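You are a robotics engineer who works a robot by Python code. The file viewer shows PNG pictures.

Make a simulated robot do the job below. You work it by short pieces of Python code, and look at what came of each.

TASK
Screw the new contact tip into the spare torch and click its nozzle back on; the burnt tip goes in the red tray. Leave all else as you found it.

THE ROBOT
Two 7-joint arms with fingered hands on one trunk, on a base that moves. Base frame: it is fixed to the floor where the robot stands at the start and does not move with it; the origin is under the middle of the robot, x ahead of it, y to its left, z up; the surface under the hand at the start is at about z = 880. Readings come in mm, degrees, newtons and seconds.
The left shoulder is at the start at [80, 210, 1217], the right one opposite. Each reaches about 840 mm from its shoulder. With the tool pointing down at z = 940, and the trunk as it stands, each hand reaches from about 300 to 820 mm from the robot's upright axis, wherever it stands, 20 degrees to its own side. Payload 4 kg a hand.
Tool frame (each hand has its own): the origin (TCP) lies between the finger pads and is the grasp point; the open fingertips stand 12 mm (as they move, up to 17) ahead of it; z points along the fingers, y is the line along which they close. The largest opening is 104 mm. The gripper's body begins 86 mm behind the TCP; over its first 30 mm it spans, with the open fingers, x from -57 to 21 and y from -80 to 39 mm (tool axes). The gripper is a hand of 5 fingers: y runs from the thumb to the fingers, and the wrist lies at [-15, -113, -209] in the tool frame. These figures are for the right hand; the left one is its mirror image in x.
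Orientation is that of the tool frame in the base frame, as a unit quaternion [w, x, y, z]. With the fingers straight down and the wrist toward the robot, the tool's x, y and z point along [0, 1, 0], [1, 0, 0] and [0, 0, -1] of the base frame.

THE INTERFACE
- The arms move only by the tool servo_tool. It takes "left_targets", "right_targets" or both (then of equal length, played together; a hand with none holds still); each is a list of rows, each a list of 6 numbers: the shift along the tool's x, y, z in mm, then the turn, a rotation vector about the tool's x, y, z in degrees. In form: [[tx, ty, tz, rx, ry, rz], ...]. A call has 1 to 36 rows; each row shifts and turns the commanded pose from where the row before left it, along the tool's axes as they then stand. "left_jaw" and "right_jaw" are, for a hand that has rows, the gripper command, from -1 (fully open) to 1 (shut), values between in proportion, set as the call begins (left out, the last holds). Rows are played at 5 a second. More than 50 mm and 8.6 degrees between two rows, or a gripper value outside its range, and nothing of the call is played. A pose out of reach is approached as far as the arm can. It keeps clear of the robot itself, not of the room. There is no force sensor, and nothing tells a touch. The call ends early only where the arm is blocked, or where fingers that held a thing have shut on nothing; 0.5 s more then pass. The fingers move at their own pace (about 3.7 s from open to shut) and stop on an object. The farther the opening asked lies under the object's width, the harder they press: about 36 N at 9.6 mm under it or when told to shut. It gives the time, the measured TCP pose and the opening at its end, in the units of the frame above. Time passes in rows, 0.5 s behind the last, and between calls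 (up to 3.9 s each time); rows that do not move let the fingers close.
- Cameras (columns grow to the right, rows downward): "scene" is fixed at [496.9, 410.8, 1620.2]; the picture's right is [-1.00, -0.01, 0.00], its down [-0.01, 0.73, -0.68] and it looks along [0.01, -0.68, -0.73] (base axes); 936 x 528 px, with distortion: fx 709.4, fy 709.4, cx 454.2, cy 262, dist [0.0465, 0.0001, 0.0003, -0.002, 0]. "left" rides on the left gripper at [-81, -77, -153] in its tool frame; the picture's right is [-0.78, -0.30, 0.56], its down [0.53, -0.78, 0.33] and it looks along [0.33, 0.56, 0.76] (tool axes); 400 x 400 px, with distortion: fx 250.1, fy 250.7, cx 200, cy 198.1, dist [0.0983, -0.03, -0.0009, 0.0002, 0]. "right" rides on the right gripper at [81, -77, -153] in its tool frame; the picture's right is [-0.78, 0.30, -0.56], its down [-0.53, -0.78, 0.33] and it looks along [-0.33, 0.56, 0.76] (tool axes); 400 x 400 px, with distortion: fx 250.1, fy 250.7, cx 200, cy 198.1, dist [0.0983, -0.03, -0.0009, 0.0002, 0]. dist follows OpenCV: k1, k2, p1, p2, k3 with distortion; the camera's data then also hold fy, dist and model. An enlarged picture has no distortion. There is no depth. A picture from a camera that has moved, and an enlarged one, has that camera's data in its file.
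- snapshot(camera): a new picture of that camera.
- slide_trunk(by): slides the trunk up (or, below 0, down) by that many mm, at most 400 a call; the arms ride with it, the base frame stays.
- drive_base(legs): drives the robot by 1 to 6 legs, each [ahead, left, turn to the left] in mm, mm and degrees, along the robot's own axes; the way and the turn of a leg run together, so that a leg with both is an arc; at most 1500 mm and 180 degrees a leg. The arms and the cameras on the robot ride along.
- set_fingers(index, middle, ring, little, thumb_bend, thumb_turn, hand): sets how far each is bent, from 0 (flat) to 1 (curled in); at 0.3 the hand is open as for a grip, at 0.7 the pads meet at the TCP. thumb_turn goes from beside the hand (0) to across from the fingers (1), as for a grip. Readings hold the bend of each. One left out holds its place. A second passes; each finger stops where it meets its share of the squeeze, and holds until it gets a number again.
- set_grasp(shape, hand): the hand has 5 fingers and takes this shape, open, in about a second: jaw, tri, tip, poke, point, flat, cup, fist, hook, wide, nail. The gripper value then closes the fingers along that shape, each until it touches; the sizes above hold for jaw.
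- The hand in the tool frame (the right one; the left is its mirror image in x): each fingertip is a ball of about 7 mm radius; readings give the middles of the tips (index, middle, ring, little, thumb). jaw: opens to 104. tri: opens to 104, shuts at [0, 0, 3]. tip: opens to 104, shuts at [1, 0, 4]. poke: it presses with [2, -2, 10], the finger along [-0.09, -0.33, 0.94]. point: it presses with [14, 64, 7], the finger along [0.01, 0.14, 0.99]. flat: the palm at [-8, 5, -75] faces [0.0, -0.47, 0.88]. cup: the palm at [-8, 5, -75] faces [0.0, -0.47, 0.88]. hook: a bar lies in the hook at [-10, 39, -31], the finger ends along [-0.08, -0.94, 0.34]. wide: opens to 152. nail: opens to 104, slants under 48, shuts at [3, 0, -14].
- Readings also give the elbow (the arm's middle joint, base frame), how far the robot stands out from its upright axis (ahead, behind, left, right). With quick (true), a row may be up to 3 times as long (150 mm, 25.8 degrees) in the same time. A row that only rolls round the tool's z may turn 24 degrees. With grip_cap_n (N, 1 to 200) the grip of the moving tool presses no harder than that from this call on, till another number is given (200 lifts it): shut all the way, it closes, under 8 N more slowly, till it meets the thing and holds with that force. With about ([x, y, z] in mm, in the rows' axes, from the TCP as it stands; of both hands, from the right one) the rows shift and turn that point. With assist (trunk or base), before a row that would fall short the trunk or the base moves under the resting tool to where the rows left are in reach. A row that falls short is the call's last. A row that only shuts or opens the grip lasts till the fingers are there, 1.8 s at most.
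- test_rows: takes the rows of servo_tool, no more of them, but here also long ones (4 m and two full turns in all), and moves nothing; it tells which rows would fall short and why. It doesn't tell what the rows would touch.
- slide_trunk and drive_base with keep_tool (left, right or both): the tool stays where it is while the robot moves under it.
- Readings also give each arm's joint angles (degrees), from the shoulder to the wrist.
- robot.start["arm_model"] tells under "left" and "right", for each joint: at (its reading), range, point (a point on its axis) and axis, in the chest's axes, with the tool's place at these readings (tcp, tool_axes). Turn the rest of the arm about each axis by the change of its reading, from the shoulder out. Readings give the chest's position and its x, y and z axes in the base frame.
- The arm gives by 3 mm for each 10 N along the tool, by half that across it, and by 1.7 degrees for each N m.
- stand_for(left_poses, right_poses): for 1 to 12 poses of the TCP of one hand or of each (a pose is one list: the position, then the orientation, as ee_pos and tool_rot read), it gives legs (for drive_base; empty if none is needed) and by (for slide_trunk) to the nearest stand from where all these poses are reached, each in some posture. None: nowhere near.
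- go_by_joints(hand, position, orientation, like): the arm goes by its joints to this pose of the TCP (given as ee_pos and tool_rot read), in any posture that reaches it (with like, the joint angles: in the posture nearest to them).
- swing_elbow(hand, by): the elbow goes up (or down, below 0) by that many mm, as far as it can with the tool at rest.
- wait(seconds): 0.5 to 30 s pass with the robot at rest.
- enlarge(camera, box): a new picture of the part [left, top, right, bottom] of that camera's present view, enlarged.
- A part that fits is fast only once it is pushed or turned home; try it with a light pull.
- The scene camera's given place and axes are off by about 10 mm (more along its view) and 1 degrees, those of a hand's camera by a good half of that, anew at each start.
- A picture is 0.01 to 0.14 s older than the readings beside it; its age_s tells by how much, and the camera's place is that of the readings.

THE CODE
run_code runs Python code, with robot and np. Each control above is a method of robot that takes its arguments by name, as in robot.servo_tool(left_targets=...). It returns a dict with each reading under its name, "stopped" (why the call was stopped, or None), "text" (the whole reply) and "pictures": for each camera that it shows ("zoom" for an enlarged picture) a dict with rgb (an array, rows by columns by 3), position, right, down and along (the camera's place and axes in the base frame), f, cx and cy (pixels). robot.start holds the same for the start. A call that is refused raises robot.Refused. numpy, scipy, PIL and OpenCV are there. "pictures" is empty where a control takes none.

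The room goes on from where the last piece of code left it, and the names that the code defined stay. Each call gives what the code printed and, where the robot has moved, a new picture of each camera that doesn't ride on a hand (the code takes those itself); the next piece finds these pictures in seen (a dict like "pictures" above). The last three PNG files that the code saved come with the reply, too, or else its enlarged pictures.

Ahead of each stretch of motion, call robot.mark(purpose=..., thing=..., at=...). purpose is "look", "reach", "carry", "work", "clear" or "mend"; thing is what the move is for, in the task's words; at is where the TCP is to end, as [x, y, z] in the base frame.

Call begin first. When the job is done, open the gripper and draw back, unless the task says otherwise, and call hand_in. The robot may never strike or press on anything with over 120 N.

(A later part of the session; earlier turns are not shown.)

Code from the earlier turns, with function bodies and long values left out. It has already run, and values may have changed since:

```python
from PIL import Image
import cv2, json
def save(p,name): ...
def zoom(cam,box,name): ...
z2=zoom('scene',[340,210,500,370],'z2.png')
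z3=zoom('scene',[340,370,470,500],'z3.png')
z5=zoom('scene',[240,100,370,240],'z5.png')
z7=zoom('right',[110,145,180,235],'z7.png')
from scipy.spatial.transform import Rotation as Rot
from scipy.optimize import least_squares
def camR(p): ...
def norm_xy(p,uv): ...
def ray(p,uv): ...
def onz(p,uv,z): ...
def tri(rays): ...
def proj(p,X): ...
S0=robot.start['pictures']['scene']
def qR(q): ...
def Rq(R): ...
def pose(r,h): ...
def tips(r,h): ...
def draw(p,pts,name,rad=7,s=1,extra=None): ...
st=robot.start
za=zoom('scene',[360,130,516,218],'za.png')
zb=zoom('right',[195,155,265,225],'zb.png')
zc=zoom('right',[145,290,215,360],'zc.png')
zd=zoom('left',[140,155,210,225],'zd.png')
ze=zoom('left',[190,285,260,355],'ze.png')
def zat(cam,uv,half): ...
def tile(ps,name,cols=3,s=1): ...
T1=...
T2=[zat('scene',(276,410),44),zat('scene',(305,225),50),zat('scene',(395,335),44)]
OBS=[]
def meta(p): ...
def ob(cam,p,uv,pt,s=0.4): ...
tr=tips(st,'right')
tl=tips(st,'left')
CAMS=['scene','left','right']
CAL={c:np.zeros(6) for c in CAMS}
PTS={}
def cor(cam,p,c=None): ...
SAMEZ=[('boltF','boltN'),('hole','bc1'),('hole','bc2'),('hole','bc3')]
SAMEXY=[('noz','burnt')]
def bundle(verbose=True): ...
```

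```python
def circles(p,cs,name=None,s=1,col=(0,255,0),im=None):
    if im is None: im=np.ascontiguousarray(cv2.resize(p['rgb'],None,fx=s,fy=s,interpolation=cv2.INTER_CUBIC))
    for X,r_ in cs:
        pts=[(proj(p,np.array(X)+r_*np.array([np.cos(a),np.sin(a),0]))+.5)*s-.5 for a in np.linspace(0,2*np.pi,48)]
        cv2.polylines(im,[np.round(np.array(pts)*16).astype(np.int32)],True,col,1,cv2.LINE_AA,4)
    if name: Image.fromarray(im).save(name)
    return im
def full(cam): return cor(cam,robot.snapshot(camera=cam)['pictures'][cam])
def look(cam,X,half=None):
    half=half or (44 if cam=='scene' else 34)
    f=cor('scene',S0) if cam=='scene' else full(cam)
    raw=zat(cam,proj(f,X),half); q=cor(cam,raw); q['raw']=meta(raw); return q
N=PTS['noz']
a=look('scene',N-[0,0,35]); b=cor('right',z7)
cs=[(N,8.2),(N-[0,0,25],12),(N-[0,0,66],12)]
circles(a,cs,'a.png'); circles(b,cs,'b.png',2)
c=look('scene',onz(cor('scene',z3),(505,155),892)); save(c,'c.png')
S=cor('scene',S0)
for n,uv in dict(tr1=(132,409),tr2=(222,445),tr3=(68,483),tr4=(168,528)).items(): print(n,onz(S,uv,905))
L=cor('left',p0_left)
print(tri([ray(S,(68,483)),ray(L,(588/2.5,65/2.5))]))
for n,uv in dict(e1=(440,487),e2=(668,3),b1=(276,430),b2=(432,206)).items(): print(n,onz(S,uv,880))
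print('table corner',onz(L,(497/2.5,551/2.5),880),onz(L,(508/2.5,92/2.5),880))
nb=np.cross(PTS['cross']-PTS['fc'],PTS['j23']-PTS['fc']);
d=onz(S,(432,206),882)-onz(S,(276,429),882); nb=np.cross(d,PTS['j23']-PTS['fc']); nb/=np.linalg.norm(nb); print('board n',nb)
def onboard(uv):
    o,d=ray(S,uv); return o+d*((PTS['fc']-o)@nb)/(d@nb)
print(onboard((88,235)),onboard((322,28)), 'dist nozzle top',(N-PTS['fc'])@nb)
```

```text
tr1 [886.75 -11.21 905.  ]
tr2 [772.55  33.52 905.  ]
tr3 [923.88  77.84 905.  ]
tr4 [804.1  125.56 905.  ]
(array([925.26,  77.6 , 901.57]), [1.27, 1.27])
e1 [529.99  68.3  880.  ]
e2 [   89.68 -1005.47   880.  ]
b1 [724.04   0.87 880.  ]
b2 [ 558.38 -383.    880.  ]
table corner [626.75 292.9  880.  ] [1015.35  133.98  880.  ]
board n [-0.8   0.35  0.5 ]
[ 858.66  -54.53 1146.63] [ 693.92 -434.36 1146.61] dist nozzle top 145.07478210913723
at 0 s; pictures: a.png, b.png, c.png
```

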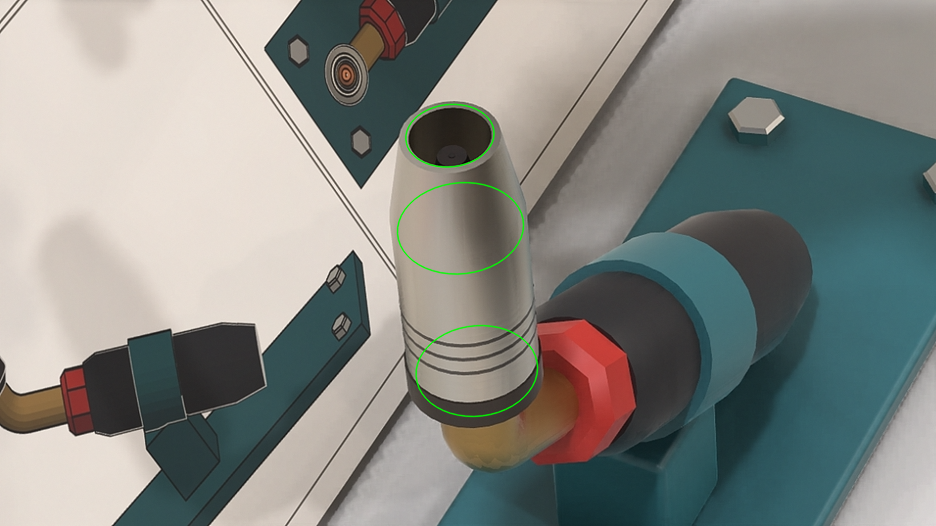

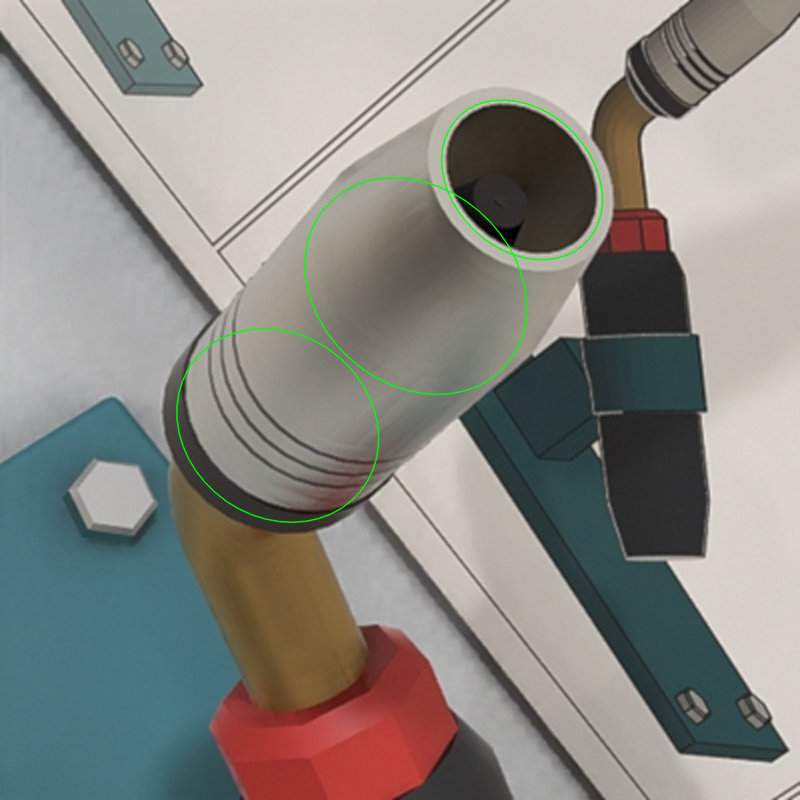

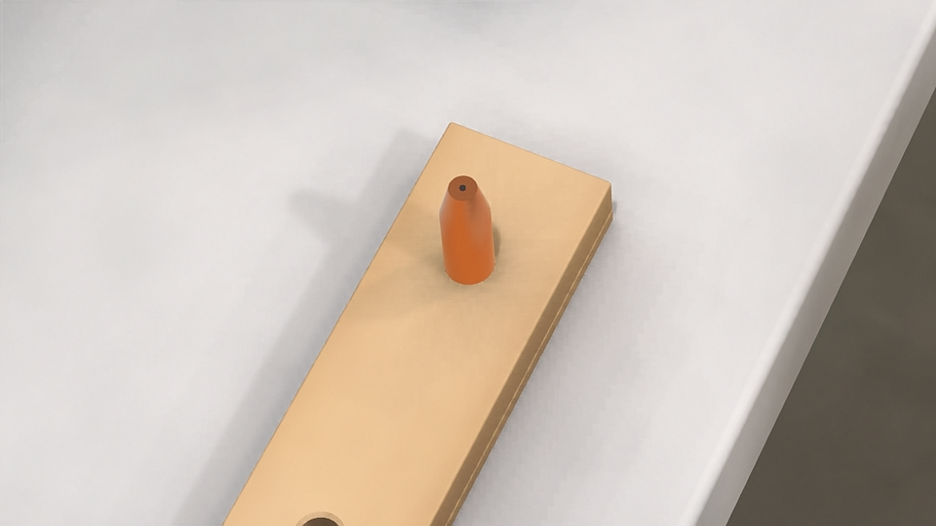

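```python
NT_base=onz(c,(469,263),892); o,d=ray(c,(462.5,188)); 
NT_top=tri([(o,d),(NT_base,np.array([0,0,1.]))]); print(NT_base,NT_top, 'dia',51/c['f']*((NT_base-c['position'])@c['along']))
AM=st['arm_model']
def fk(h,q,allp=False):
    m=AM[h]; R=np.eye(3); t=np.zeros(3); P=[];A=[]
    for i in range(7):
        a=np.array(m['axis'][i]);a=a/np.linalg.norm(a); p=np.array(m['point'][i])
        P.append(R@p+t);A.append(R@a)
        Ri=Rot.from_rotvec(a*np.radians(q[i]-m['at'][i])).as_matrix()
        t=t+R@(p-Ri@p); R=R@Ri
    T=R@np.array(m['tcp'])+t; RT=R@np.array(m['tool_axes']).T
    return (T,RT,np.array(P),np.array(A)) if allp else (T,RT)
def ik(h,X,R,q0,chest,margin=3):
    rg=np.array(AM[h]['range']); lo=rg[:,0]+margin; hi=rg[:,1]-margin
    q=np.clip(np.array(q0,float),lo+.01,hi-.01); q00=q.copy(); Xc=np.array(X)-chest
    def f(q):
        T,RT=fk(h,q); return np.r_[T-Xc,200*Rot.from_matrix(RT@R.T).as_rotvec(),0.01*(q-q00)]
    def J(q):
        T,RT,P,A=fk(h,q,True); return np.vstack([np.cross(A,T-P).T*np.pi/180,200*A.T*np.pi/180,0.01*np.eye(7)])
    s=least_squares(f,q,J,bounds=(lo,hi),max_nfev=60)
    return s.x,np.linalg.norm(s.fun[:6])
RD=np.array([[0,1,0],[1,0,0],[0,0,-1.]])
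def Rdown(yaw,pitch=0):
    # yaw about base z (CCW from above); pitch tilts the fingers forward (toward tool +y)
    return Rot.from_euler('z',yaw,degrees=True).as_matrix()@RD@Rot.from_euler('x',-pitch,degrees=True).as_matrix()
ch0=np.array(st['chest position'])
X=np.array([589,-140,1045.])
for h in ['right','left']:
  for dx in [0,80,150]:
    for dz in [0,60,120,180,240]:
        ch=ch0+[dx,0,dz]; out=[]
        y0=0 if h=='right' else -30
        for sg in (1,-1):
            q=st[h+'_joint angles']; last=None
            for y in range(0,200,10):
                q,e=ik(h,X,Rdown(y0+sg*y),q,ch)
                if e>1: break
                last=(y0+sg*y,np.round(q))
            out.append(last)
        print(h,dx,dz,out)
```

```text
[563.37 -22.83 892.  ] (array([563.25, -22.84, 919.5 ]), [0.12, 0.12]) dia 10.041895505429101
right 0 0 [(130, array([   5.,   96., -115.,   10.,  147., -112., -119.])), (-120, array([ -28.,   96.,  104.,   22., -137., -112.,  121.]))]
right 0 60 [(130, array([   5.,   84.,  -51.,   11.,   83., -112., -120.])), (-120, array([ -29.,   85.,   75.,   23., -105., -112.,  120.]))]
right 0 120 [(130, array([   1.,   80.,  -19.,    5.,   48., -108., -127.])), (-120, array([ -24.,   75.,   47.,   18.,  -74., -112.,  126.]))]
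right 0 180 [(120, array([   3.,   72.,  -18.,    8.,   49.,  -99., -121.])), (-120, array([ -18.,   73.,    6.,    6.,  -31., -106.,  136.]))]
right 0 240 [(110, array([   4.,   68.,  -16.,    5.,   50.,  -89., -118.])), (-110, array([-19.,  68.,   3.,   5., -31., -97., 131.]))]
right 80 0 [(180, array([   3.,  110., -144.,   40.,  159., -112., -159.])), (-130, array([   1.,  112., -130.,   53.,  125., -112.,  167.]))]
right 80 60 [(190, array([   6.,   99., -122.,   41.,  133., -112., -161.])), (-170, array([ -28.,   99.,  124.,   41., -133., -112.,  163.]))]
right 80 120 [(190, array([   7.,   87., -107.,   38.,  114., -112., -159.])), (-170, array([ -29.,   87.,  108.,   38., -114., -112.,  161.]))]
right 80 180 [(190, array([   5.,   75.,  -92.,   32.,   95., -112., -162.])), (-170, array([ -27.,   76.,   93.,   32.,  -95., -112.,  164.]))]
right 80 240 [(190, array([  -1.,   67.,  -75.,   20.,   75., -110., -169.])), (-160, array([ -23.,   63.,   58.,   22.,  -62., -112.,  163.]))]
right 150 0 [(190, array([  19.,  107., -108.,   66.,  134., -112., -145.])), (-110, array([  11.,  118., -117.,   82.,  116., -107.,  169.]))]
right 150 60 [(190, array([  20.,   93., -100.,   66.,  120., -112., -142.])), (-190, array([ -39.,   99.,  110.,   67., -116., -112.,  165.]))]
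right 150 120 [(190, array([  20.,   82.,  -95.,   64.,  107., -112., -142.])), (-190, array([ -40.,   87.,  104.,   65., -103., -112.,  164.]))]
right 150 180 [(190, array([  19.,   70.,  -89.,   60.,   93., -112., -145.])), (-190, array([ -39.,   75.,   98.,   60.,  -90., -112.,  166.]))]
right 150 240 [(190, array([  16.,   59.,  -80.,   52.,   77., -112., -151.])), (-180, array([ -39.,   62.,   86.,   52.,  -76., -112.,  164.]))]
left 0 0 [(40, array([-43.,  84., -12.,  21., -26., -99.,  79.])), (-100, array([-24.,  89.,  -1.,   9.,  37., -88., -74.]))]
left 0 60 [(40, array([-43.,  77., -10.,  21., -27., -95.,  82.])), (-100, array([-24.,  83.,  -3.,  10.,  39., -84., -77.]))]
left 0 120 [(40, array([-43.,  74., -10.,  17., -27., -88.,  87.])), (-90, array([-23.,  70.,  -4.,  23.,  38., -78., -68.]))]
left 0 180 [(40, array([-44.,  74., -10.,   5., -28., -78.,  93.])), (-90, array([-24.,  70.,  -4.,  13.,  40., -69., -74.]))]
left 0 240 [(30, array([-44.,  68., -11.,   5., -28., -67.,  89.])), (-80, array([-25.,  63.,  -3.,  13.,  38., -58., -69.]))]
left 80 0 [(70, array([ -56.,   88.,   45.,   16.,  -82., -112.,  104.])), (-130, array([ -26.,   83.,   -9.,   21.,   48., -108.,  -89.]))]
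left 80 60 [(70, array([ -52.,   79.,   10.,   17.,  -44., -112.,  110.])), (-130, array([ -26.,   77.,  -12.,   22.,   49., -103.,  -93.]))]
left 80 120 [(70, array([ -50.,   76.,   -4.,   12.,  -29., -106.,  116.])), (-130, array([-26.,  73., -14.,  18.,  50., -96., -98.]))]
left 80 180 [(60, array([-50.,  67.,  -6.,  19., -29., -99., 110.])), (-130, array([ -27.,   74.,  -15.,    5.,   51.,  -88., -106.]))]
left 80 240 [(50, array([-50.,  60.,  -8.,  20., -29., -89., 106.])), (-120, array([ -27.,   67.,  -14.,    6.,   52.,  -78., -102.]))]
left 150 0 [(90, array([ -64.,  100.,  119.,   25., -148., -112.,  128.])), (-170, array([ -27.,   95., -100.,   18.,  133., -112., -118.]))]
left 150 60 [(90, array([ -66.,   87.,   87.,   25., -115., -112.,  125.])), (-170, array([ -28.,   84.,  -65.,   19.,   97., -112., -119.]))]
left 150 120 [(100, array([ -56.,   83.,  105.,    9., -124., -112.,  145.])), (-170, array([ -33.,   76.,  -27.,   14.,   55., -112., -126.]))]
left 150 180 [(90, array([ -54.,   71.,   12.,   10.,  -34., -110.,  140.])), (-160, array([ -31.,   69.,  -27.,   15.,   56., -103., -120.]))]
left 150 240 [(80, array([ -55.,   67.,   -2.,    6.,  -23., -100.,  136.])), (-150, array([ -30.,   64.,  -26.,   13.,   57.,  -92., -117.]))]
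at 0 s; pictures: none, as the robot has not moved
```

```python
def Rz(a): return Rot.from_euler('z',a,degrees=True).as_matrix()
def ikb(h,X,R,q0,base,dz):
    B=Rz(base[2]); return ik(h,B.T@(np.array(X)-[base[0],base[1],0]),B.T@R,q0,ch0+[0,0,dz])
for base,dz in [((28,-57,-25),120),((50,-60,-25),140)]:
    print(base,dz)
    for sg in (1,-1):
        q=st['left_joint angles']
        for y in range(0,140,10):
            q,e=ikb('left',[589,-140,1045],Rdown(-25+sg*y),q,base,dz)
            if y%30==0: print('  ',-25+sg*y,np.round(q),round(e,1))
    for nm,h,X,R in [('tray','left',[840,60,905],Rdown(-15,25)),('block','left',[563,-23,903],Rdown(-25)),('keepL','left',[512,215,1043],Rdown(0)),('keepR','right',[538,-195,1076],Rdown(0)),('noz','right',[589,-140,1030],Rdown(10)),('nozup','right',[589,-140,1110],Rdown(10)),('park','right',[480,-380,1110],Rdown(50))]:
        q,e=ikb(h,X,R,st[h+'_joint angles'],base,dz); print(nm,np.round(q),round(e,1))
print(robot.test_rows(right_targets=[[0,0,-10,0,0,0]]))
```

```text
(28, -57, -25) 120
   -25 [ -3.  27.  -3.  99.  -2. -89.   6.] 0.0
   5 [-11.  30.  -5.  94. -23. -97.  37.] 0.0
   35 [ -17.   38.   -4.   82.  -36. -109.   64.] 0.0
   65 [ -33.   50.   25.   65.  -60. -112.   84.] 0.0
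   95 [ -36.   67.   56.   46.  -85. -112.  110.] 0.0
   -25 [ -3.  27.  -3.  99.  -2. -89.   6.] 0.0
   -55 [  5.  31.  -2.  93.  20. -92. -26.] 0.0
   -85 [  10.   39.   -3.   81.   36. -101.  -55.] 0.0
   -115 [  11.   49.   -6.   63.   45. -110.  -80.] 0.0
   -145 [  17.   63.  -35.   44.   68. -112. -103.] 0.0
tray [ 24.  39.  11.  39.  41. -25. -55.] 0.0
block [  8.   2.   5.  98.   8. -65. -14.] 0.0
keepL [  33.   12.   27.  121.   15. -100.  -29.] 0.0
keepR [-22.  43. -19.  83.   4. -88.  17.] 0.0
noz [-29.  48. -18.  63.   7. -73.  10.] 0.0
nozup [-29.  56. -16.  66.   9. -84.  10.] 0.0
park [   2.   50.   -3.   75.   41. -109.  -56.] 0.0
(50, -60, -25) 140
   -25 [ -3.  22.  -4. 102.  -3. -87.   7.] 0.0
   5 [-12.  25.  -6.  98. -24. -95.  39.] 0.0
   35 [ -18.   33.   -4.   86.  -36. -109.   67.] 0.0
   65 [ -37.   45.   27.   70.  -60. -112.   85.] 0.0
   95 [ -40.   62.   56.   52.  -82. -112.  110.] 0.0
   -25 [ -3.  22.  -4. 102.  -3. -87.   7.] 0.0
   -55 [  5.  25.  -3.  97.  20. -90. -26.] 0.0
   -85 [ 10.  33.  -3.  85.  36. -99. -55.] 0.0
   -115 [  11.   43.   -7.   69.   45. -110.  -80.] 0.0
   -145 [  19.   57.  -35.   51.   66. -112. -101.] 0.0
tray [ 24.  34.  11.  42.  44. -25. -59.] 0.0
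block [  7.  -3.   5.  99.   9. -61. -14.] 0.0
keepL [ 33.   5.  29. 123.  19. -96. -30.] 0.0
keepR [-21.  37. -21.  88.   2. -88.  18.] 0.0
noz [-28.  43. -20.  68.   7. -73.  12.] 0.0
nozup [-28.  50. -18.  72.   8. -84.  12.] 0.0
park [   4.   45.   -4.   81.   41. -109.  -56.] 0.0
{'stopped': None, 'text': 'every row is in reach\nright fingertips at the last pose, as now bent (base frame): [[595.0, -189.0, 1083.0], [596.0, -206.0, 1082.0], [596.0, -223.0, 1086.0], [594.0, -238.0, 1105.0], [478.0, -195.0, 1084.0]]', 'every row is in reach': '', 'right fingertips at the last pose, as now bent (base frame)': [[595.0, -189.0, 1083.0], [596.0, -206.0, 1082.0], [596.0, -223.0, 1086.0], [594.0, -238.0, 1105.0], [478.0, -195.0, 1084.0]], 'pictures': {}}
at 0 s; pictures: scene
```

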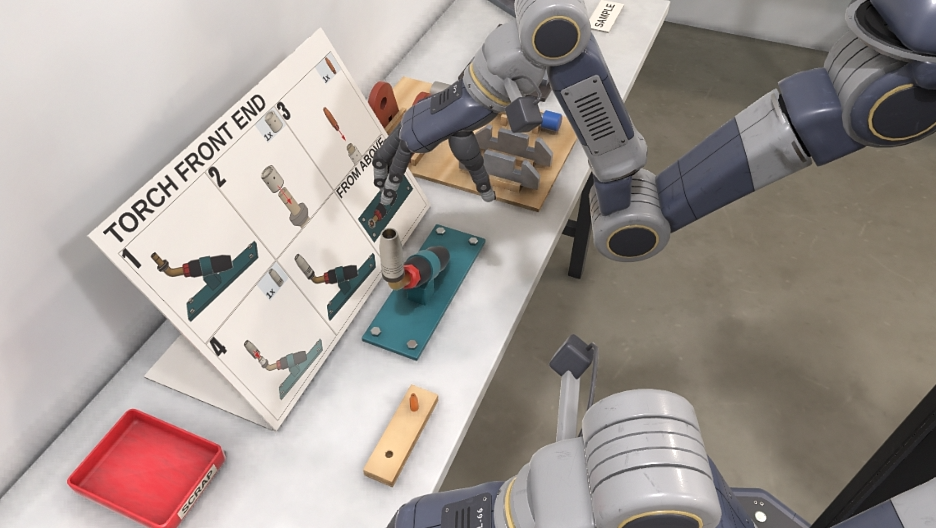

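```python
def show(r,hs=('left','right')):
    print('t',r['time'],'stopped',r['stopped'],'base',r['robot x, y, heading'],'chest',r['chest position'])
    for h in hs:
        t,R=pose(r,h); yaw=np.degrees(np.arctan2(R[1,1],R[0,1]))
        print(h,t,'yaw %.2f'%yaw,'z',np.round(np.degrees(R[:2,2]),2),'w',r[h+'_width'],r[h+'_shape'],'q',r[h+'_joint angles'])
        print('   tips',r[h+'_fingertips'],r[h+'_bend'])
robot.mark(purpose='reach',thing='nozzle of the spare torch',at=[589,-140,1030])
r=robot.slide_trunk(by=130,keep_tool='both'); show(r)
if not r['stopped']:
    r=robot.drive_base(legs=[[45,-50,-25]],keep_tool='both'); show(r)
LAST=r; print(r['text'])
```

```text
t 2.3 stopped None base [-0.2, -1.7, 0.0] chest [2.8, 1.3, 1344.3]
left [ 513.   213.8 1042.9] yaw 0.00 z [-0.16  0.  ] w 103.7 jaw q [2.9, 20.9, 0.6, 105.6, 1.9, -89.6, -2.9]
   tips [[-5.9, 58.0, 3.8], [11.3, 59.1, 3.4], [28.3, 59.4, 0.3], [42.6, 56.3, -19.1], [0.2, -58.8, 2.3]] [0.3, 0.3, 0.3, 0.3, 0.3, 0.97]
right [ 538.5 -195.9 1074.8] yaw 0.00 z [-0.16  0.  ] w 103.5 jaw q [6.0, 29.2, -7.5, 101.7, 2.6, -93.7, 2.8]
   tips [[5.3, 57.9, 2.6], [-11.0, 58.7, 3.6], [-27.6, 59.6, 0.0], [-43.0, 57.5, -18.9], [-0.1, -59.2, 2.0]] [0.3, 0.3, 0.3, 0.3, 0.3, 0.97]
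t 6.8 stopped None base [34.7, -56.9, -25.5] chest [35.4, -56.7, 1345.2]
left [ 514.4  212.1 1042.7] yaw -0.16 z [-0.32 -0.16] w 103.7 jaw q [34.2, 9.5, 25.5, 121.4, 16.6, -98.6, -28.2]
   tips [[-5.9, 58.0, 3.8], [11.3, 59.1, 3.4], [28.3, 59.4, 0.3], [42.6, 56.3, -19.1], [0.2, -58.8, 2.3]] [0.3, 0.3, 0.3, 0.3, 0.3, 0.97]
right [ 537.3 -197.2 1075. ] yaw -0.49 z [0. 0.] w 103.5 jaw q [-22.1, 40.9, -19.4, 84.7, 2.8, -87.8, 17.0]
   tips [[5.3, 57.9, 2.6], [-11.0, 58.7, 3.6], [-27.6, 59.6, 0.0], [-43.0, 57.5, -18.9], [-0.1, -59.2, 2.0]] [0.3, 0.3, 0.3, 0.3, 0.3, 0.97]
time: 6.8
left_ee_pos: [514.4, 212.1, 1042.7]
left_tool_rot: [-0.001, 0.708, 0.706, -0.003]
left_width: 103.7
left_shape: jaw
left_bend: [0.3, 0.3, 0.3, 0.3, 0.3, 0.97]
left_fingertips: [[-5.9, 58.0, 3.8], [11.3, 59.1, 3.4], [28.3, 59.4, 0.3], [42.6, 56.3, -19.1], [0.2, -58.8, 2.3]]
left_joint angles: [34.2, 9.5, 25.5, 121.4, 16.6, -98.6, -28.2]
left_elbow: [228.6, 96.9, 1044.1]
right_ee_pos: [537.3, -197.2, 1075.0]
right_tool_rot: [0.0, 0.71, 0.704, 0.0]
right_width: 103.5
right_shape: jaw
right_bend: [0.3, 0.3, 0.3, 0.3, 0.3, 0.97]
right_fingertips: [[5.3, 57.9, 2.6], [-11.0, 58.7, 3.6], [-27.6, 59.6, 0.0], [-43.0, 57.5, -18.9], [-0.1, -59.2, 2.0]]
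right_joint angles: [-22.1, 40.9, -19.4, 84.7, 2.8, -87.8, 17.0]
right_elbow: [198.3, -296.6, 1105.4]
trunk travel left (down, up): [-720.0, 120.0]
robot x, y, heading: [34.7, -56.9, -25.5]
stands out: [596.0, 270.0, 522.0, 293.0]
chest position: [35.4, -56.7, 1345.2]
chest axes: [[0.9038, -0.428, -0.0019], [0.428, 0.9038, -0.0008], [0.0021, -0.0001, 1.0]]
at 7 s; pictures: scene
```

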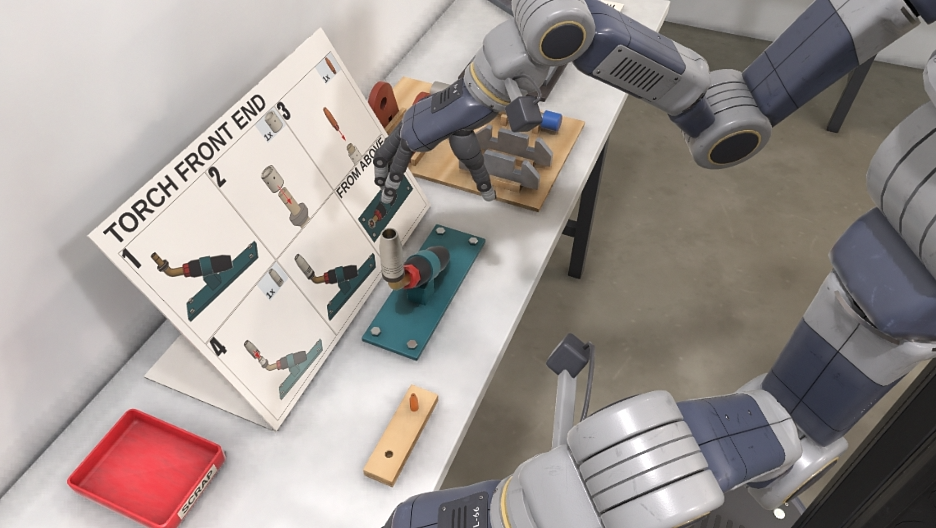

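```python
def marks(p,pts,s=1):
    im=np.ascontiguousarray(cv2.resize(p['rgb'],None,fx=s,fy=s,interpolation=cv2.INTER_CUBIC))
    for X in pts:
        uv=(proj(p,X)+.5)*s-.5
        if np.abs(uv).max()<5000: cv2.drawMarker(im,tuple(int(round(v)) for v in uv),(0,255,0),cv2.MARKER_CROSS,9,1)
    q=dict(p);q['rgb']=im;return q
V=[look('right',PTS['noz']),look('right',PTS['boltN']),look('right',PTS['cross']),look('right',PTS['fc']),look('left',PTS['hole']),look('left',PTS['fc'])]
tile([marks(p,PTS.values()) for p in V],'t1.png')
za2=cor('scene',zoom('scene',[360,130,516,218],'za.png')); draw(za2,tips(LAST,'right'),'za.png')
t,R=pose(LAST,'right'); print(R.T@(V[0]['raw']['position']-t), R.T@camR(V[0]['raw']))
t,R=pose(st,'right'); print(R.T@(z7['position']-t), R.T@camR(z7))
```

```text
[  81.65  -77.   -155.  ] [[-0.78 -0.54 -0.33]
 [ 0.3  -0.78  0.55]
 [-0.56  0.33  0.76]]
[  81.9   -77.43 -153.18] [[-0.78 -0.53 -0.33]
 [ 0.3  -0.78  0.56]
 [-0.56  0.33  0.76]]
at 7 s; pictures: t1.png, za.png
```

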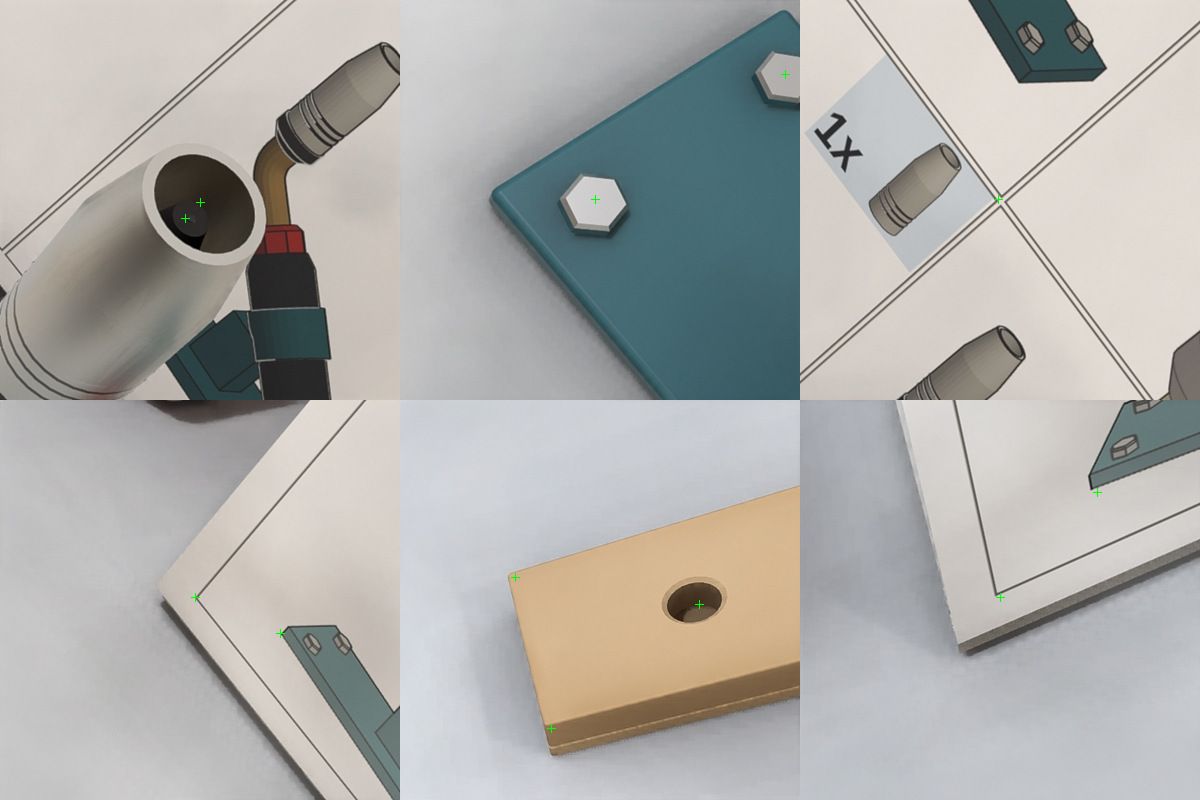

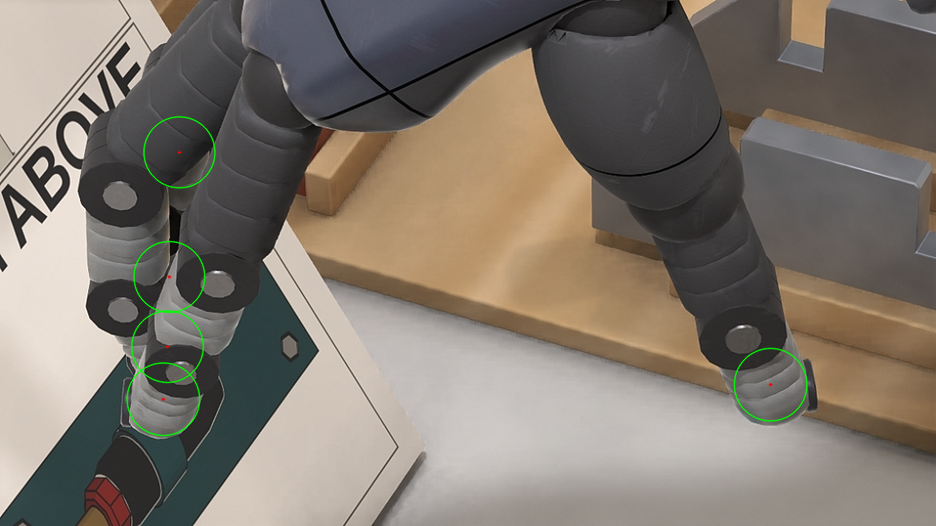

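```python
from scipy.interpolate import PchipInterpolator
CMD={h:pose(LAST,h) for h in ('left','right')}
CMD['right']=(np.array([537.4,-196.9,1075.3]),Rdown(-0.3)@Rot.from_euler('x',0.08,degrees=True).as_matrix())
CMD['left']=(np.array([514.0,212.4,1042.8]),Rdown(-0.16)@Rot.from_euler('x',0.16,degrees=True).as_matrix())
LOG=[]
def jaw(w): return float(np.clip(1-2*w/104,-1,1))
def to_rows(h,poses):
    t,R=CMD[h]; rows=[]
    for t2,R2 in poses:
        rows.append([float(v) for v in np.r_[R.T@(t2-t),np.degrees(Rot.from_matrix(R.T@R2).as_rotvec())]]); t,R=t2,R2
    return rows
def yp(R):
    yaw=np.degrees(np.arctan2(-R[0,0],R[1,0])); pitch=np.degrees(np.arcsin(R[2,1])); return yaw,pitch
def path(h,wps,v=30,w=7,n=None,yaw0=None):
    # wps: rows of x,y,z,yaw,pitch ; smooth spline with eased ends
    t,R=CMD[h]; y,p=yp(R); y=y if yaw0 is None else yaw0
    err=Rot.from_matrix(Rdown(y,p).T@R).as_rotvec()
    W=np.array([np.r_[t,y,p]]+[np.r_[x,[0]*(5-len(x))] for x in wps],float)
    cost=lambda D: np.maximum(np.linalg.norm(D[:,:3],axis=1)/v,np.linalg.norm(D[:,3:],axis=1)/w)
    s=np.r_[0,np.cumsum(cost(np.diff(W,axis=0)))]
    F=PchipInterpolator(s,W)(np.linspace(0,s[-1],600)); s2=np.r_[0,np.cumsum(cost(np.diff(F,axis=0))+1e-9)]
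    n=n or int(np.ceil(s2[-1]+2))
    wt=np.minimum(np.minimum(np.arange(1,n+1),np.arange(n,0,-1))/3,1); u=np.cumsum(wt)/wt.sum()*s2[-1]
    G=np.array([np.interp(u,s2,F[:,k]) for k in range(5)]).T
    return [(g[:3],Rdown(g[3],g[4])@Rot.from_rotvec(err*(1-ui/s2[-1])).as_matrix()) for g,ui in zip(G,u)]
def play(h,poses,w=None,quiet=False,**kw):
    global LAST
    rows=to_rows(h,poses); a={h+'_targets':rows}
    if w is not None: a[h+'_jaw']=jaw(w)
    r=robot.servo_tool(**a,**kw); CMD[h]=poses[-1]; LAST=r; rep(r,h,quiet); return r
def rep(r,h,quiet=False):
    t,R=pose(r,h); dt=t-CMD[h][0]; dr=np.degrees(Rot.from_matrix(R@CMD[h][1].T).as_rotvec())
    LOG.append((h,CMD[h],dt,dr,{k:v for k,v in r.items() if k!='pictures'}))
    if not quiet: show(r,(h,))
    print('   meas-cmd',dt,dr,'w',r[h+'_width'],r['stopped'])
def test(h,poses): return robot.test_rows(**{h+'_targets':to_rows(h,poses)})['text']
def hold(h,n): return [CMD[h]]*n
robot.mark(purpose='reach',thing='nozzle of the spare torch',at=[589,-137.5,1033])
r=robot.set_grasp(shape='tri',hand='right'); show(r,('right',))
P=path('right',[[587,-140,1058,0],[589,-137.5,1033,0]],v=18)
print(len(P),test('right',P))
r=play('right',P,w=46)
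print(r['pictures'].keys())
a=look('scene',N-[0,0,30]); b=look('right',N-[0,0,30],60)
draw(a,tips(r,'right'),'a.png'); draw(b,tips(r,'right'),'b.png',s=2)
```

```text
t 7.7 stopped None base [34.7, -56.9, -25.5] chest [35.6, -56.5, 1345.2]
right [ 537.5 -197.  1074.8] yaw -0.49 z [-0.16  0.  ] w 102.1 tri q [-22.1, 40.9, -19.4, 84.7, 2.8, -87.8, 17.0]
   tips [[8.9, 57.4, 2.8], [-9.1, 58.8, 3.9], [-24.6, -6.9, -51.9], [-36.6, -9.9, -54.0], [-0.1, -59.2, 2.0]] [0.31, 0.3, 0.92, 0.91, 0.3, 0.97]
8 every row is in reach
right fingertips at the last pose, as now bent (base frame): [[646.0, -129.0, 1031.0], [647.0, -147.0, 1030.0], [581.0, -163.0, 1085.0], [579.0, -175.0, 1088.0], [529.0, -138.0, 1032.0]]
t 10.4 stopped None base [34.7, -56.9, -25.5] chest [35.8, -56.3, 1345.2]
right [ 586.8 -137.7 1035.1] yaw -0.49 z [-0.16  0.  ] w 45.8 tri q [-30.0, 47.0, -20.5, 65.1, 0.6, -75.5, 24.1]
   tips [[8.3, 30.6, 3.9], [-9.0, 29.0, 4.5], [-25.0, -7.2, -54.9], [-36.1, -7.8, -62.3], [-0.4, -31.2, 3.4]] [0.52, 0.52, 0.95, 0.96, 0.52, 1.0]
   meas-cmd [-2.2 -0.2  2.1] [ 0.    0.16 -0.49] w 45.8 None
dict_keys([])
at 10 s; pictures: scene, a.png, b.png
```

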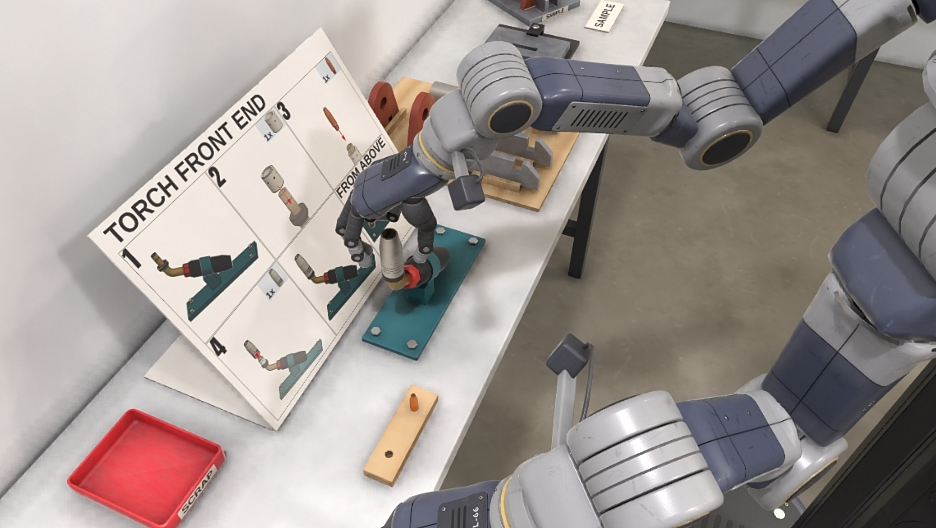

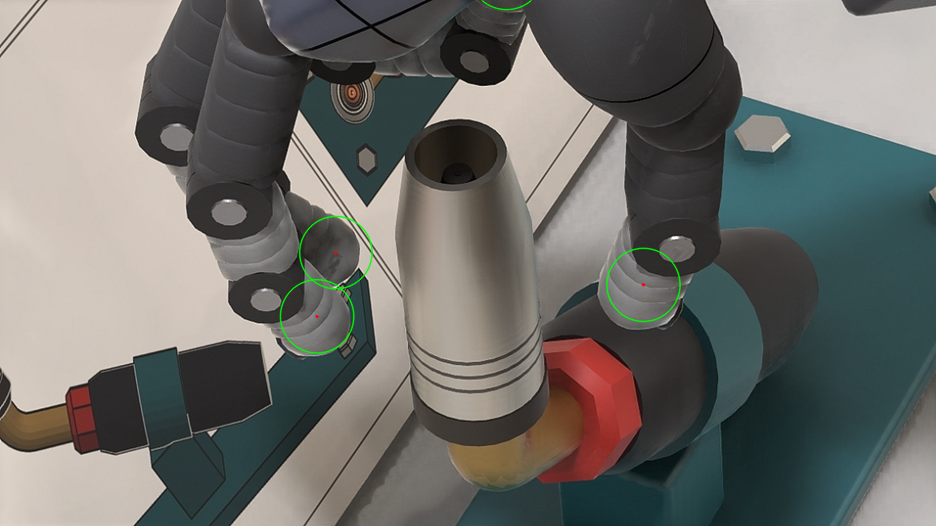

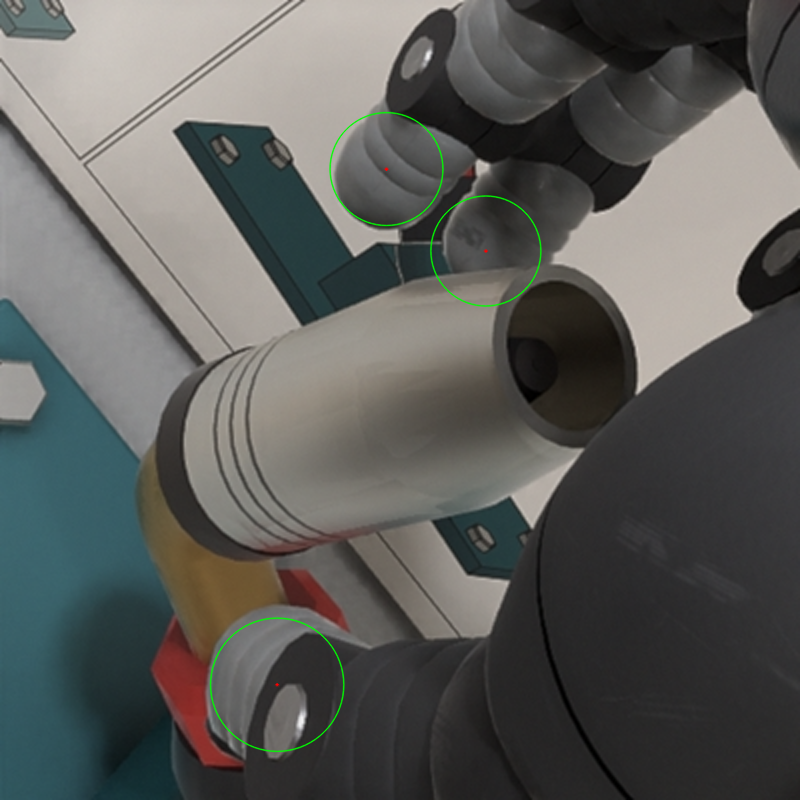

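```python
CT={'left':[],'right':[]}
def addct(h,r,raw):
    t,R=pose(r,h); CT[h].append((R.T@(raw['position']-t),R.T@camR(raw)))
addct('right',st,z7); addct('left',st,p0_left); addct('right',r,b['raw'])
print(CT['right'][-1][0])
u=lambda x,y,s=2:((x+.5)/s-.5,(y+.5)/s-.5)
X,e=tri([ray(b,u(566,355)),ray(a,(456,155))]); t,R=pose(r,'right'); print(X,e,'in tool',R.T@(X-t))
for nm,ua,ub in [('index',(314,320),(388,173)),('middle',(324,247),(498,243)),('thumb',(640,289),(278,678))]:
    Y,e=tri([ray(b,u(*ub)),ray(a,ua)]); print(nm,Y,e,R.T@(Y-t))
B1=(a,b,r)
V=[look('right',PTS['boltN']),look('right',PTS['cross']),look('right',PTS['fc'])]
tile([marks(p,PTS.values()) for p in V],'t1.png')
```

```text
[  81.15  -77.12 -152.48]
[ 589.13 -140.57 1063.98] [0.07, 0.07] in tool [ -2.85   2.28 -28.89]
index [ 618.5  -131.12 1028.59] [0.21, 0.21] [ 6.85 31.66  6.42]
middle [ 618.15 -148.79 1029.91] [0.06, 0.06] [-10.82  31.46   5.1 ]
thumb [ 556.51 -138.6  1029.85] [0.25, 0.25] [ -1.16 -30.26   5.34]
at 10 s; pictures: t1.png
```

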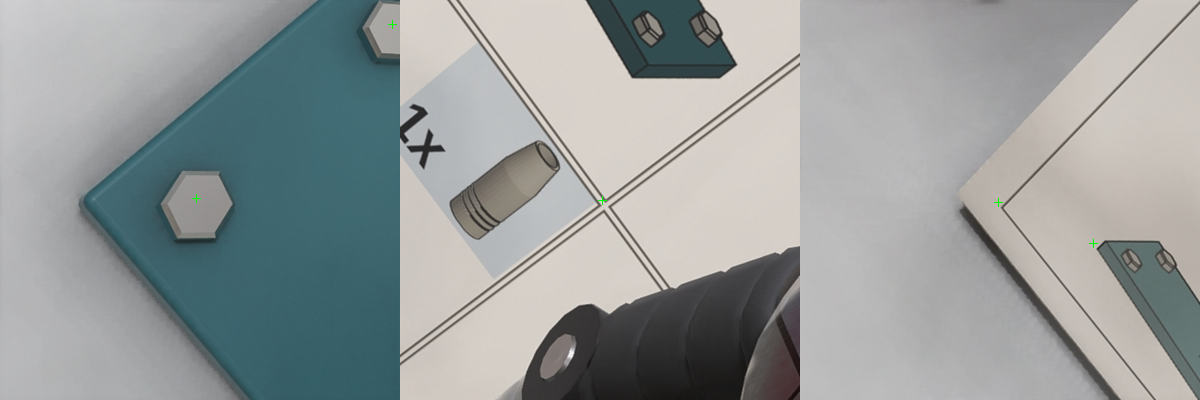

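```python
def shift(h,d,n,R=None):
    t,R0=CMD[h]; R=R0 if R is None else R; rv=Rot.from_matrix(R0.T@R).as_rotvec()
    return [(t+np.array(d,float)*(i+1)/n,R0@Rot.from_rotvec(rv*(i+1)/n).as_matrix()) for i in range(n)]
P=shift('right',[0.9,-1.8,-1.5],2); P+= [P[-1]]*4
r=play('right',P,w=0)
a=look('scene',N-[0,0,30]); b=look('right',N-[0,0,30],60)
B2=(a,b,r); NOZ_HOME=CMD['right']
save(a,'a.png'); tile([b],'b.png',1,2)
```

```text
t 12.1 stopped None base [34.7, -56.9, -25.5] chest [35.9, -56.3, 1345.2]
right [ 588.4 -139.7 1034.1] yaw -0.49 z [-0.16  0.  ] w 17.5 tri q [-29.8, 46.9, -20.5, 64.9, 0.7, -75.2, 23.9]
   tips [[8.5, 15.7, 3.5], [-9.8, 15.3, 3.4], [-25.1, -6.9, -58.1], [-36.3, -7.8, -64.6], [0.1, -15.9, 3.0]] [0.63, 0.64, 0.97, 0.98, 0.63, 1.0]
   meas-cmd [-1.5 -0.4  2.6] [ 0.    0.16 -0.49] w 17.5 None
at 12 s; pictures: scene, a.png, b.png
```

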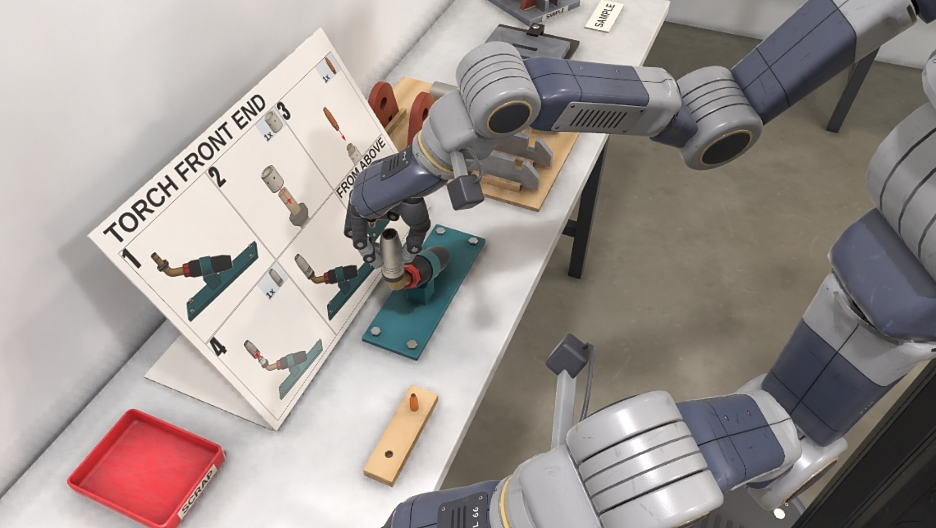

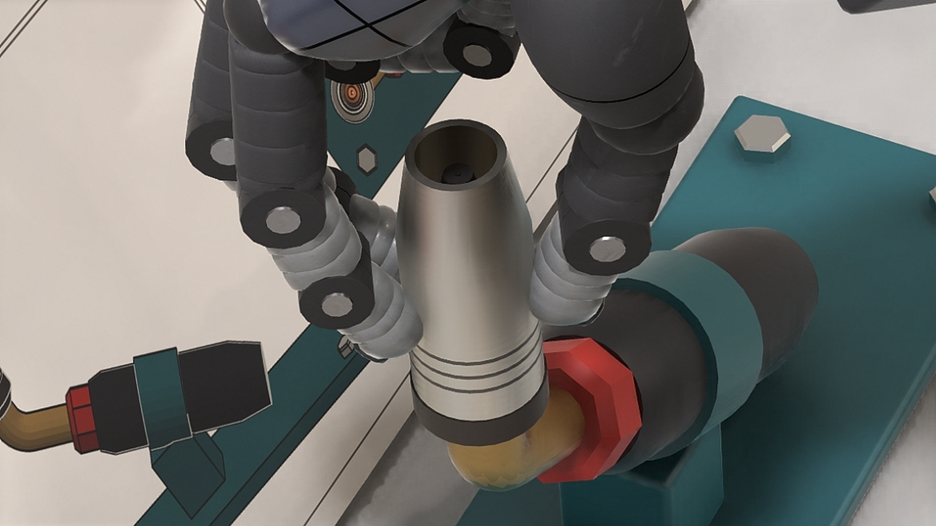

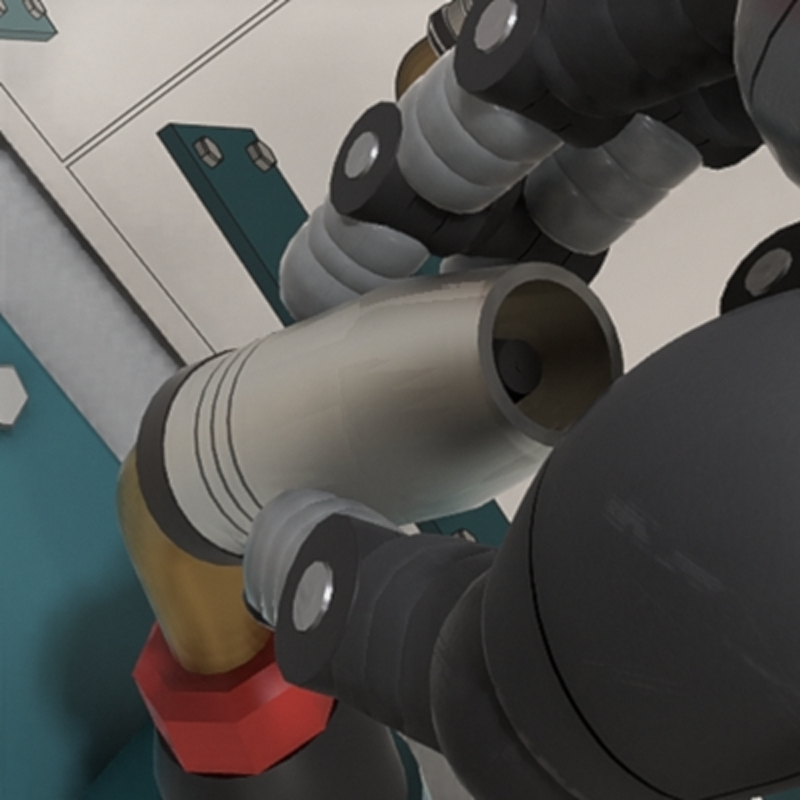

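```python
robot.mark(purpose='work',thing='nozzle: pull it off the torch',at=[588.4,-139.7,1060])
t,R=CMD['right']
P=[(t+[0,0,z],R) for z in [2,4,6,8,11,14,18,22,26]]
r=play('right',P)
a=look('scene',N-[0,0,20]); b=look('right',N-[0,0,15],60)
save(a,'a.png'); tile([b],'b.png',1,2)
```

```text
t 14.3 stopped None base [34.7, -56.9, -25.5] chest [36.7, -56.0, 1344.3]
right [ 589.  -140.2 1060.3] yaw -0.16 z [ 0.08 -0.08] w 12.0 tri q [-29.8, 49.2, -20.0, 66.7, 1.4, -78.9, 23.0]
   tips [[13.2, 14.3, 3.9], [-12.3, 14.2, 2.9], [-26.7, -3.6, -66.1], [-36.6, -5.4, -70.0], [1.9, -15.3, 2.2]] [0.63, 0.66, 1.0, 1.0, 0.63, 1.0]
   meas-cmd [-0.9 -0.9  2.8] [-0.08 -0.08 -0.16] w 12.0 None
at 14 s; pictures: scene, a.png, b.png
```

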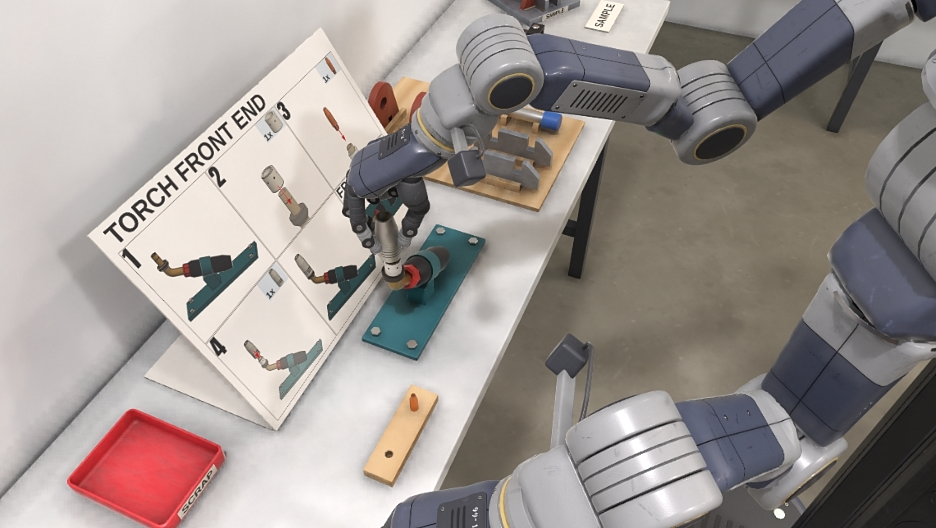

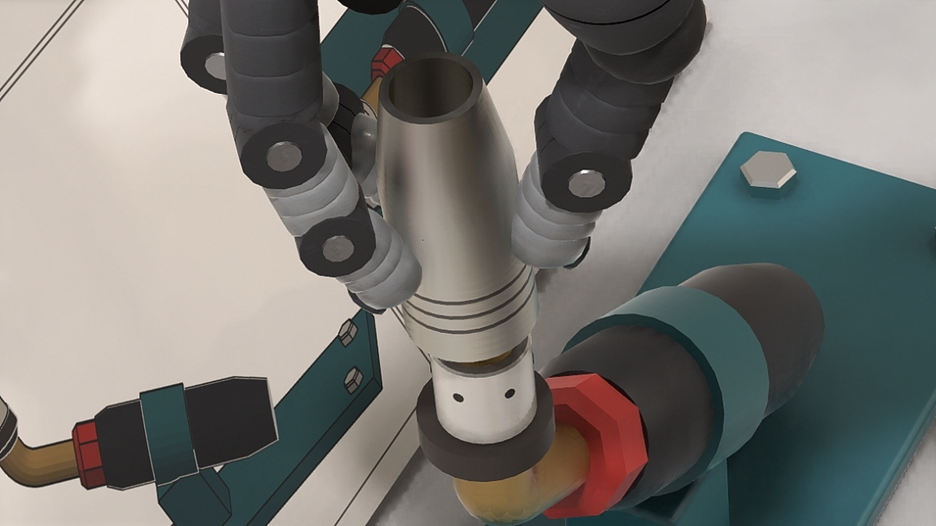

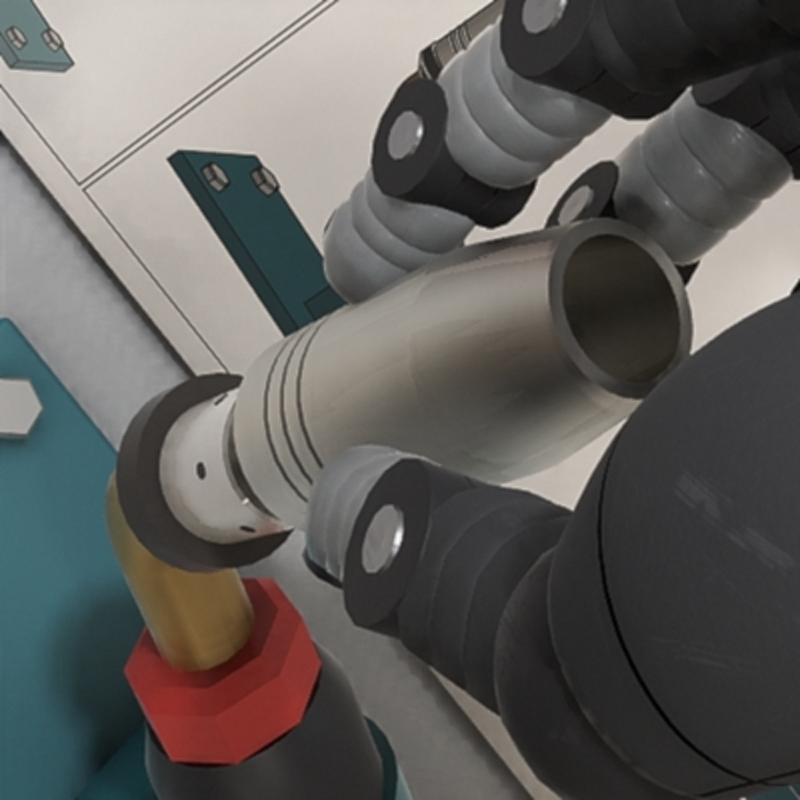

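```python
robot.mark(purpose='carry',thing='nozzle: lift it clear of the burnt tip',at=[588,-140,1108])
t,R=CMD['right']
P=[(t+[-1.2,0,z],R) for z in [4,12,22,32,42,48]]
r=play('right',P,grip_cap_n=10)
a=look('scene',N+[0,0,35]); b=look('right',N+[0,0,35],60); c=look('scene',N-[0,0,30])
B3=(a,b,r)
save(a,'a.png'); tile([b],'b.png',1,2); save(c,'c.png')
```

```text
t 15.9 stopped None base [34.7, -56.9, -25.5] chest [36.5, -55.9, 1344.3]
right [ 588.5 -140.7 1107. ] yaw -0.16 z [ 0.08 -0.08] w 16.0 tri q [-30.2, 53.9, -19.1, 68.3, 2.5, -85.2, 22.1]
   tips [[9.9, 14.9, 3.4], [-9.0, 14.5, 4.3], [-26.7, -3.6, -66.1], [-36.6, -5.4, -70.0], [-0.6, -17.4, 2.9]] [0.64, 0.64, 1.0, 1.0, 0.63, 1.0]
   meas-cmd [-0.2 -1.4  1.5] [-0.08 -0.08 -0.16] w 16.0 None
at 16 s; pictures: scene, a.png, b.png, c.png
```

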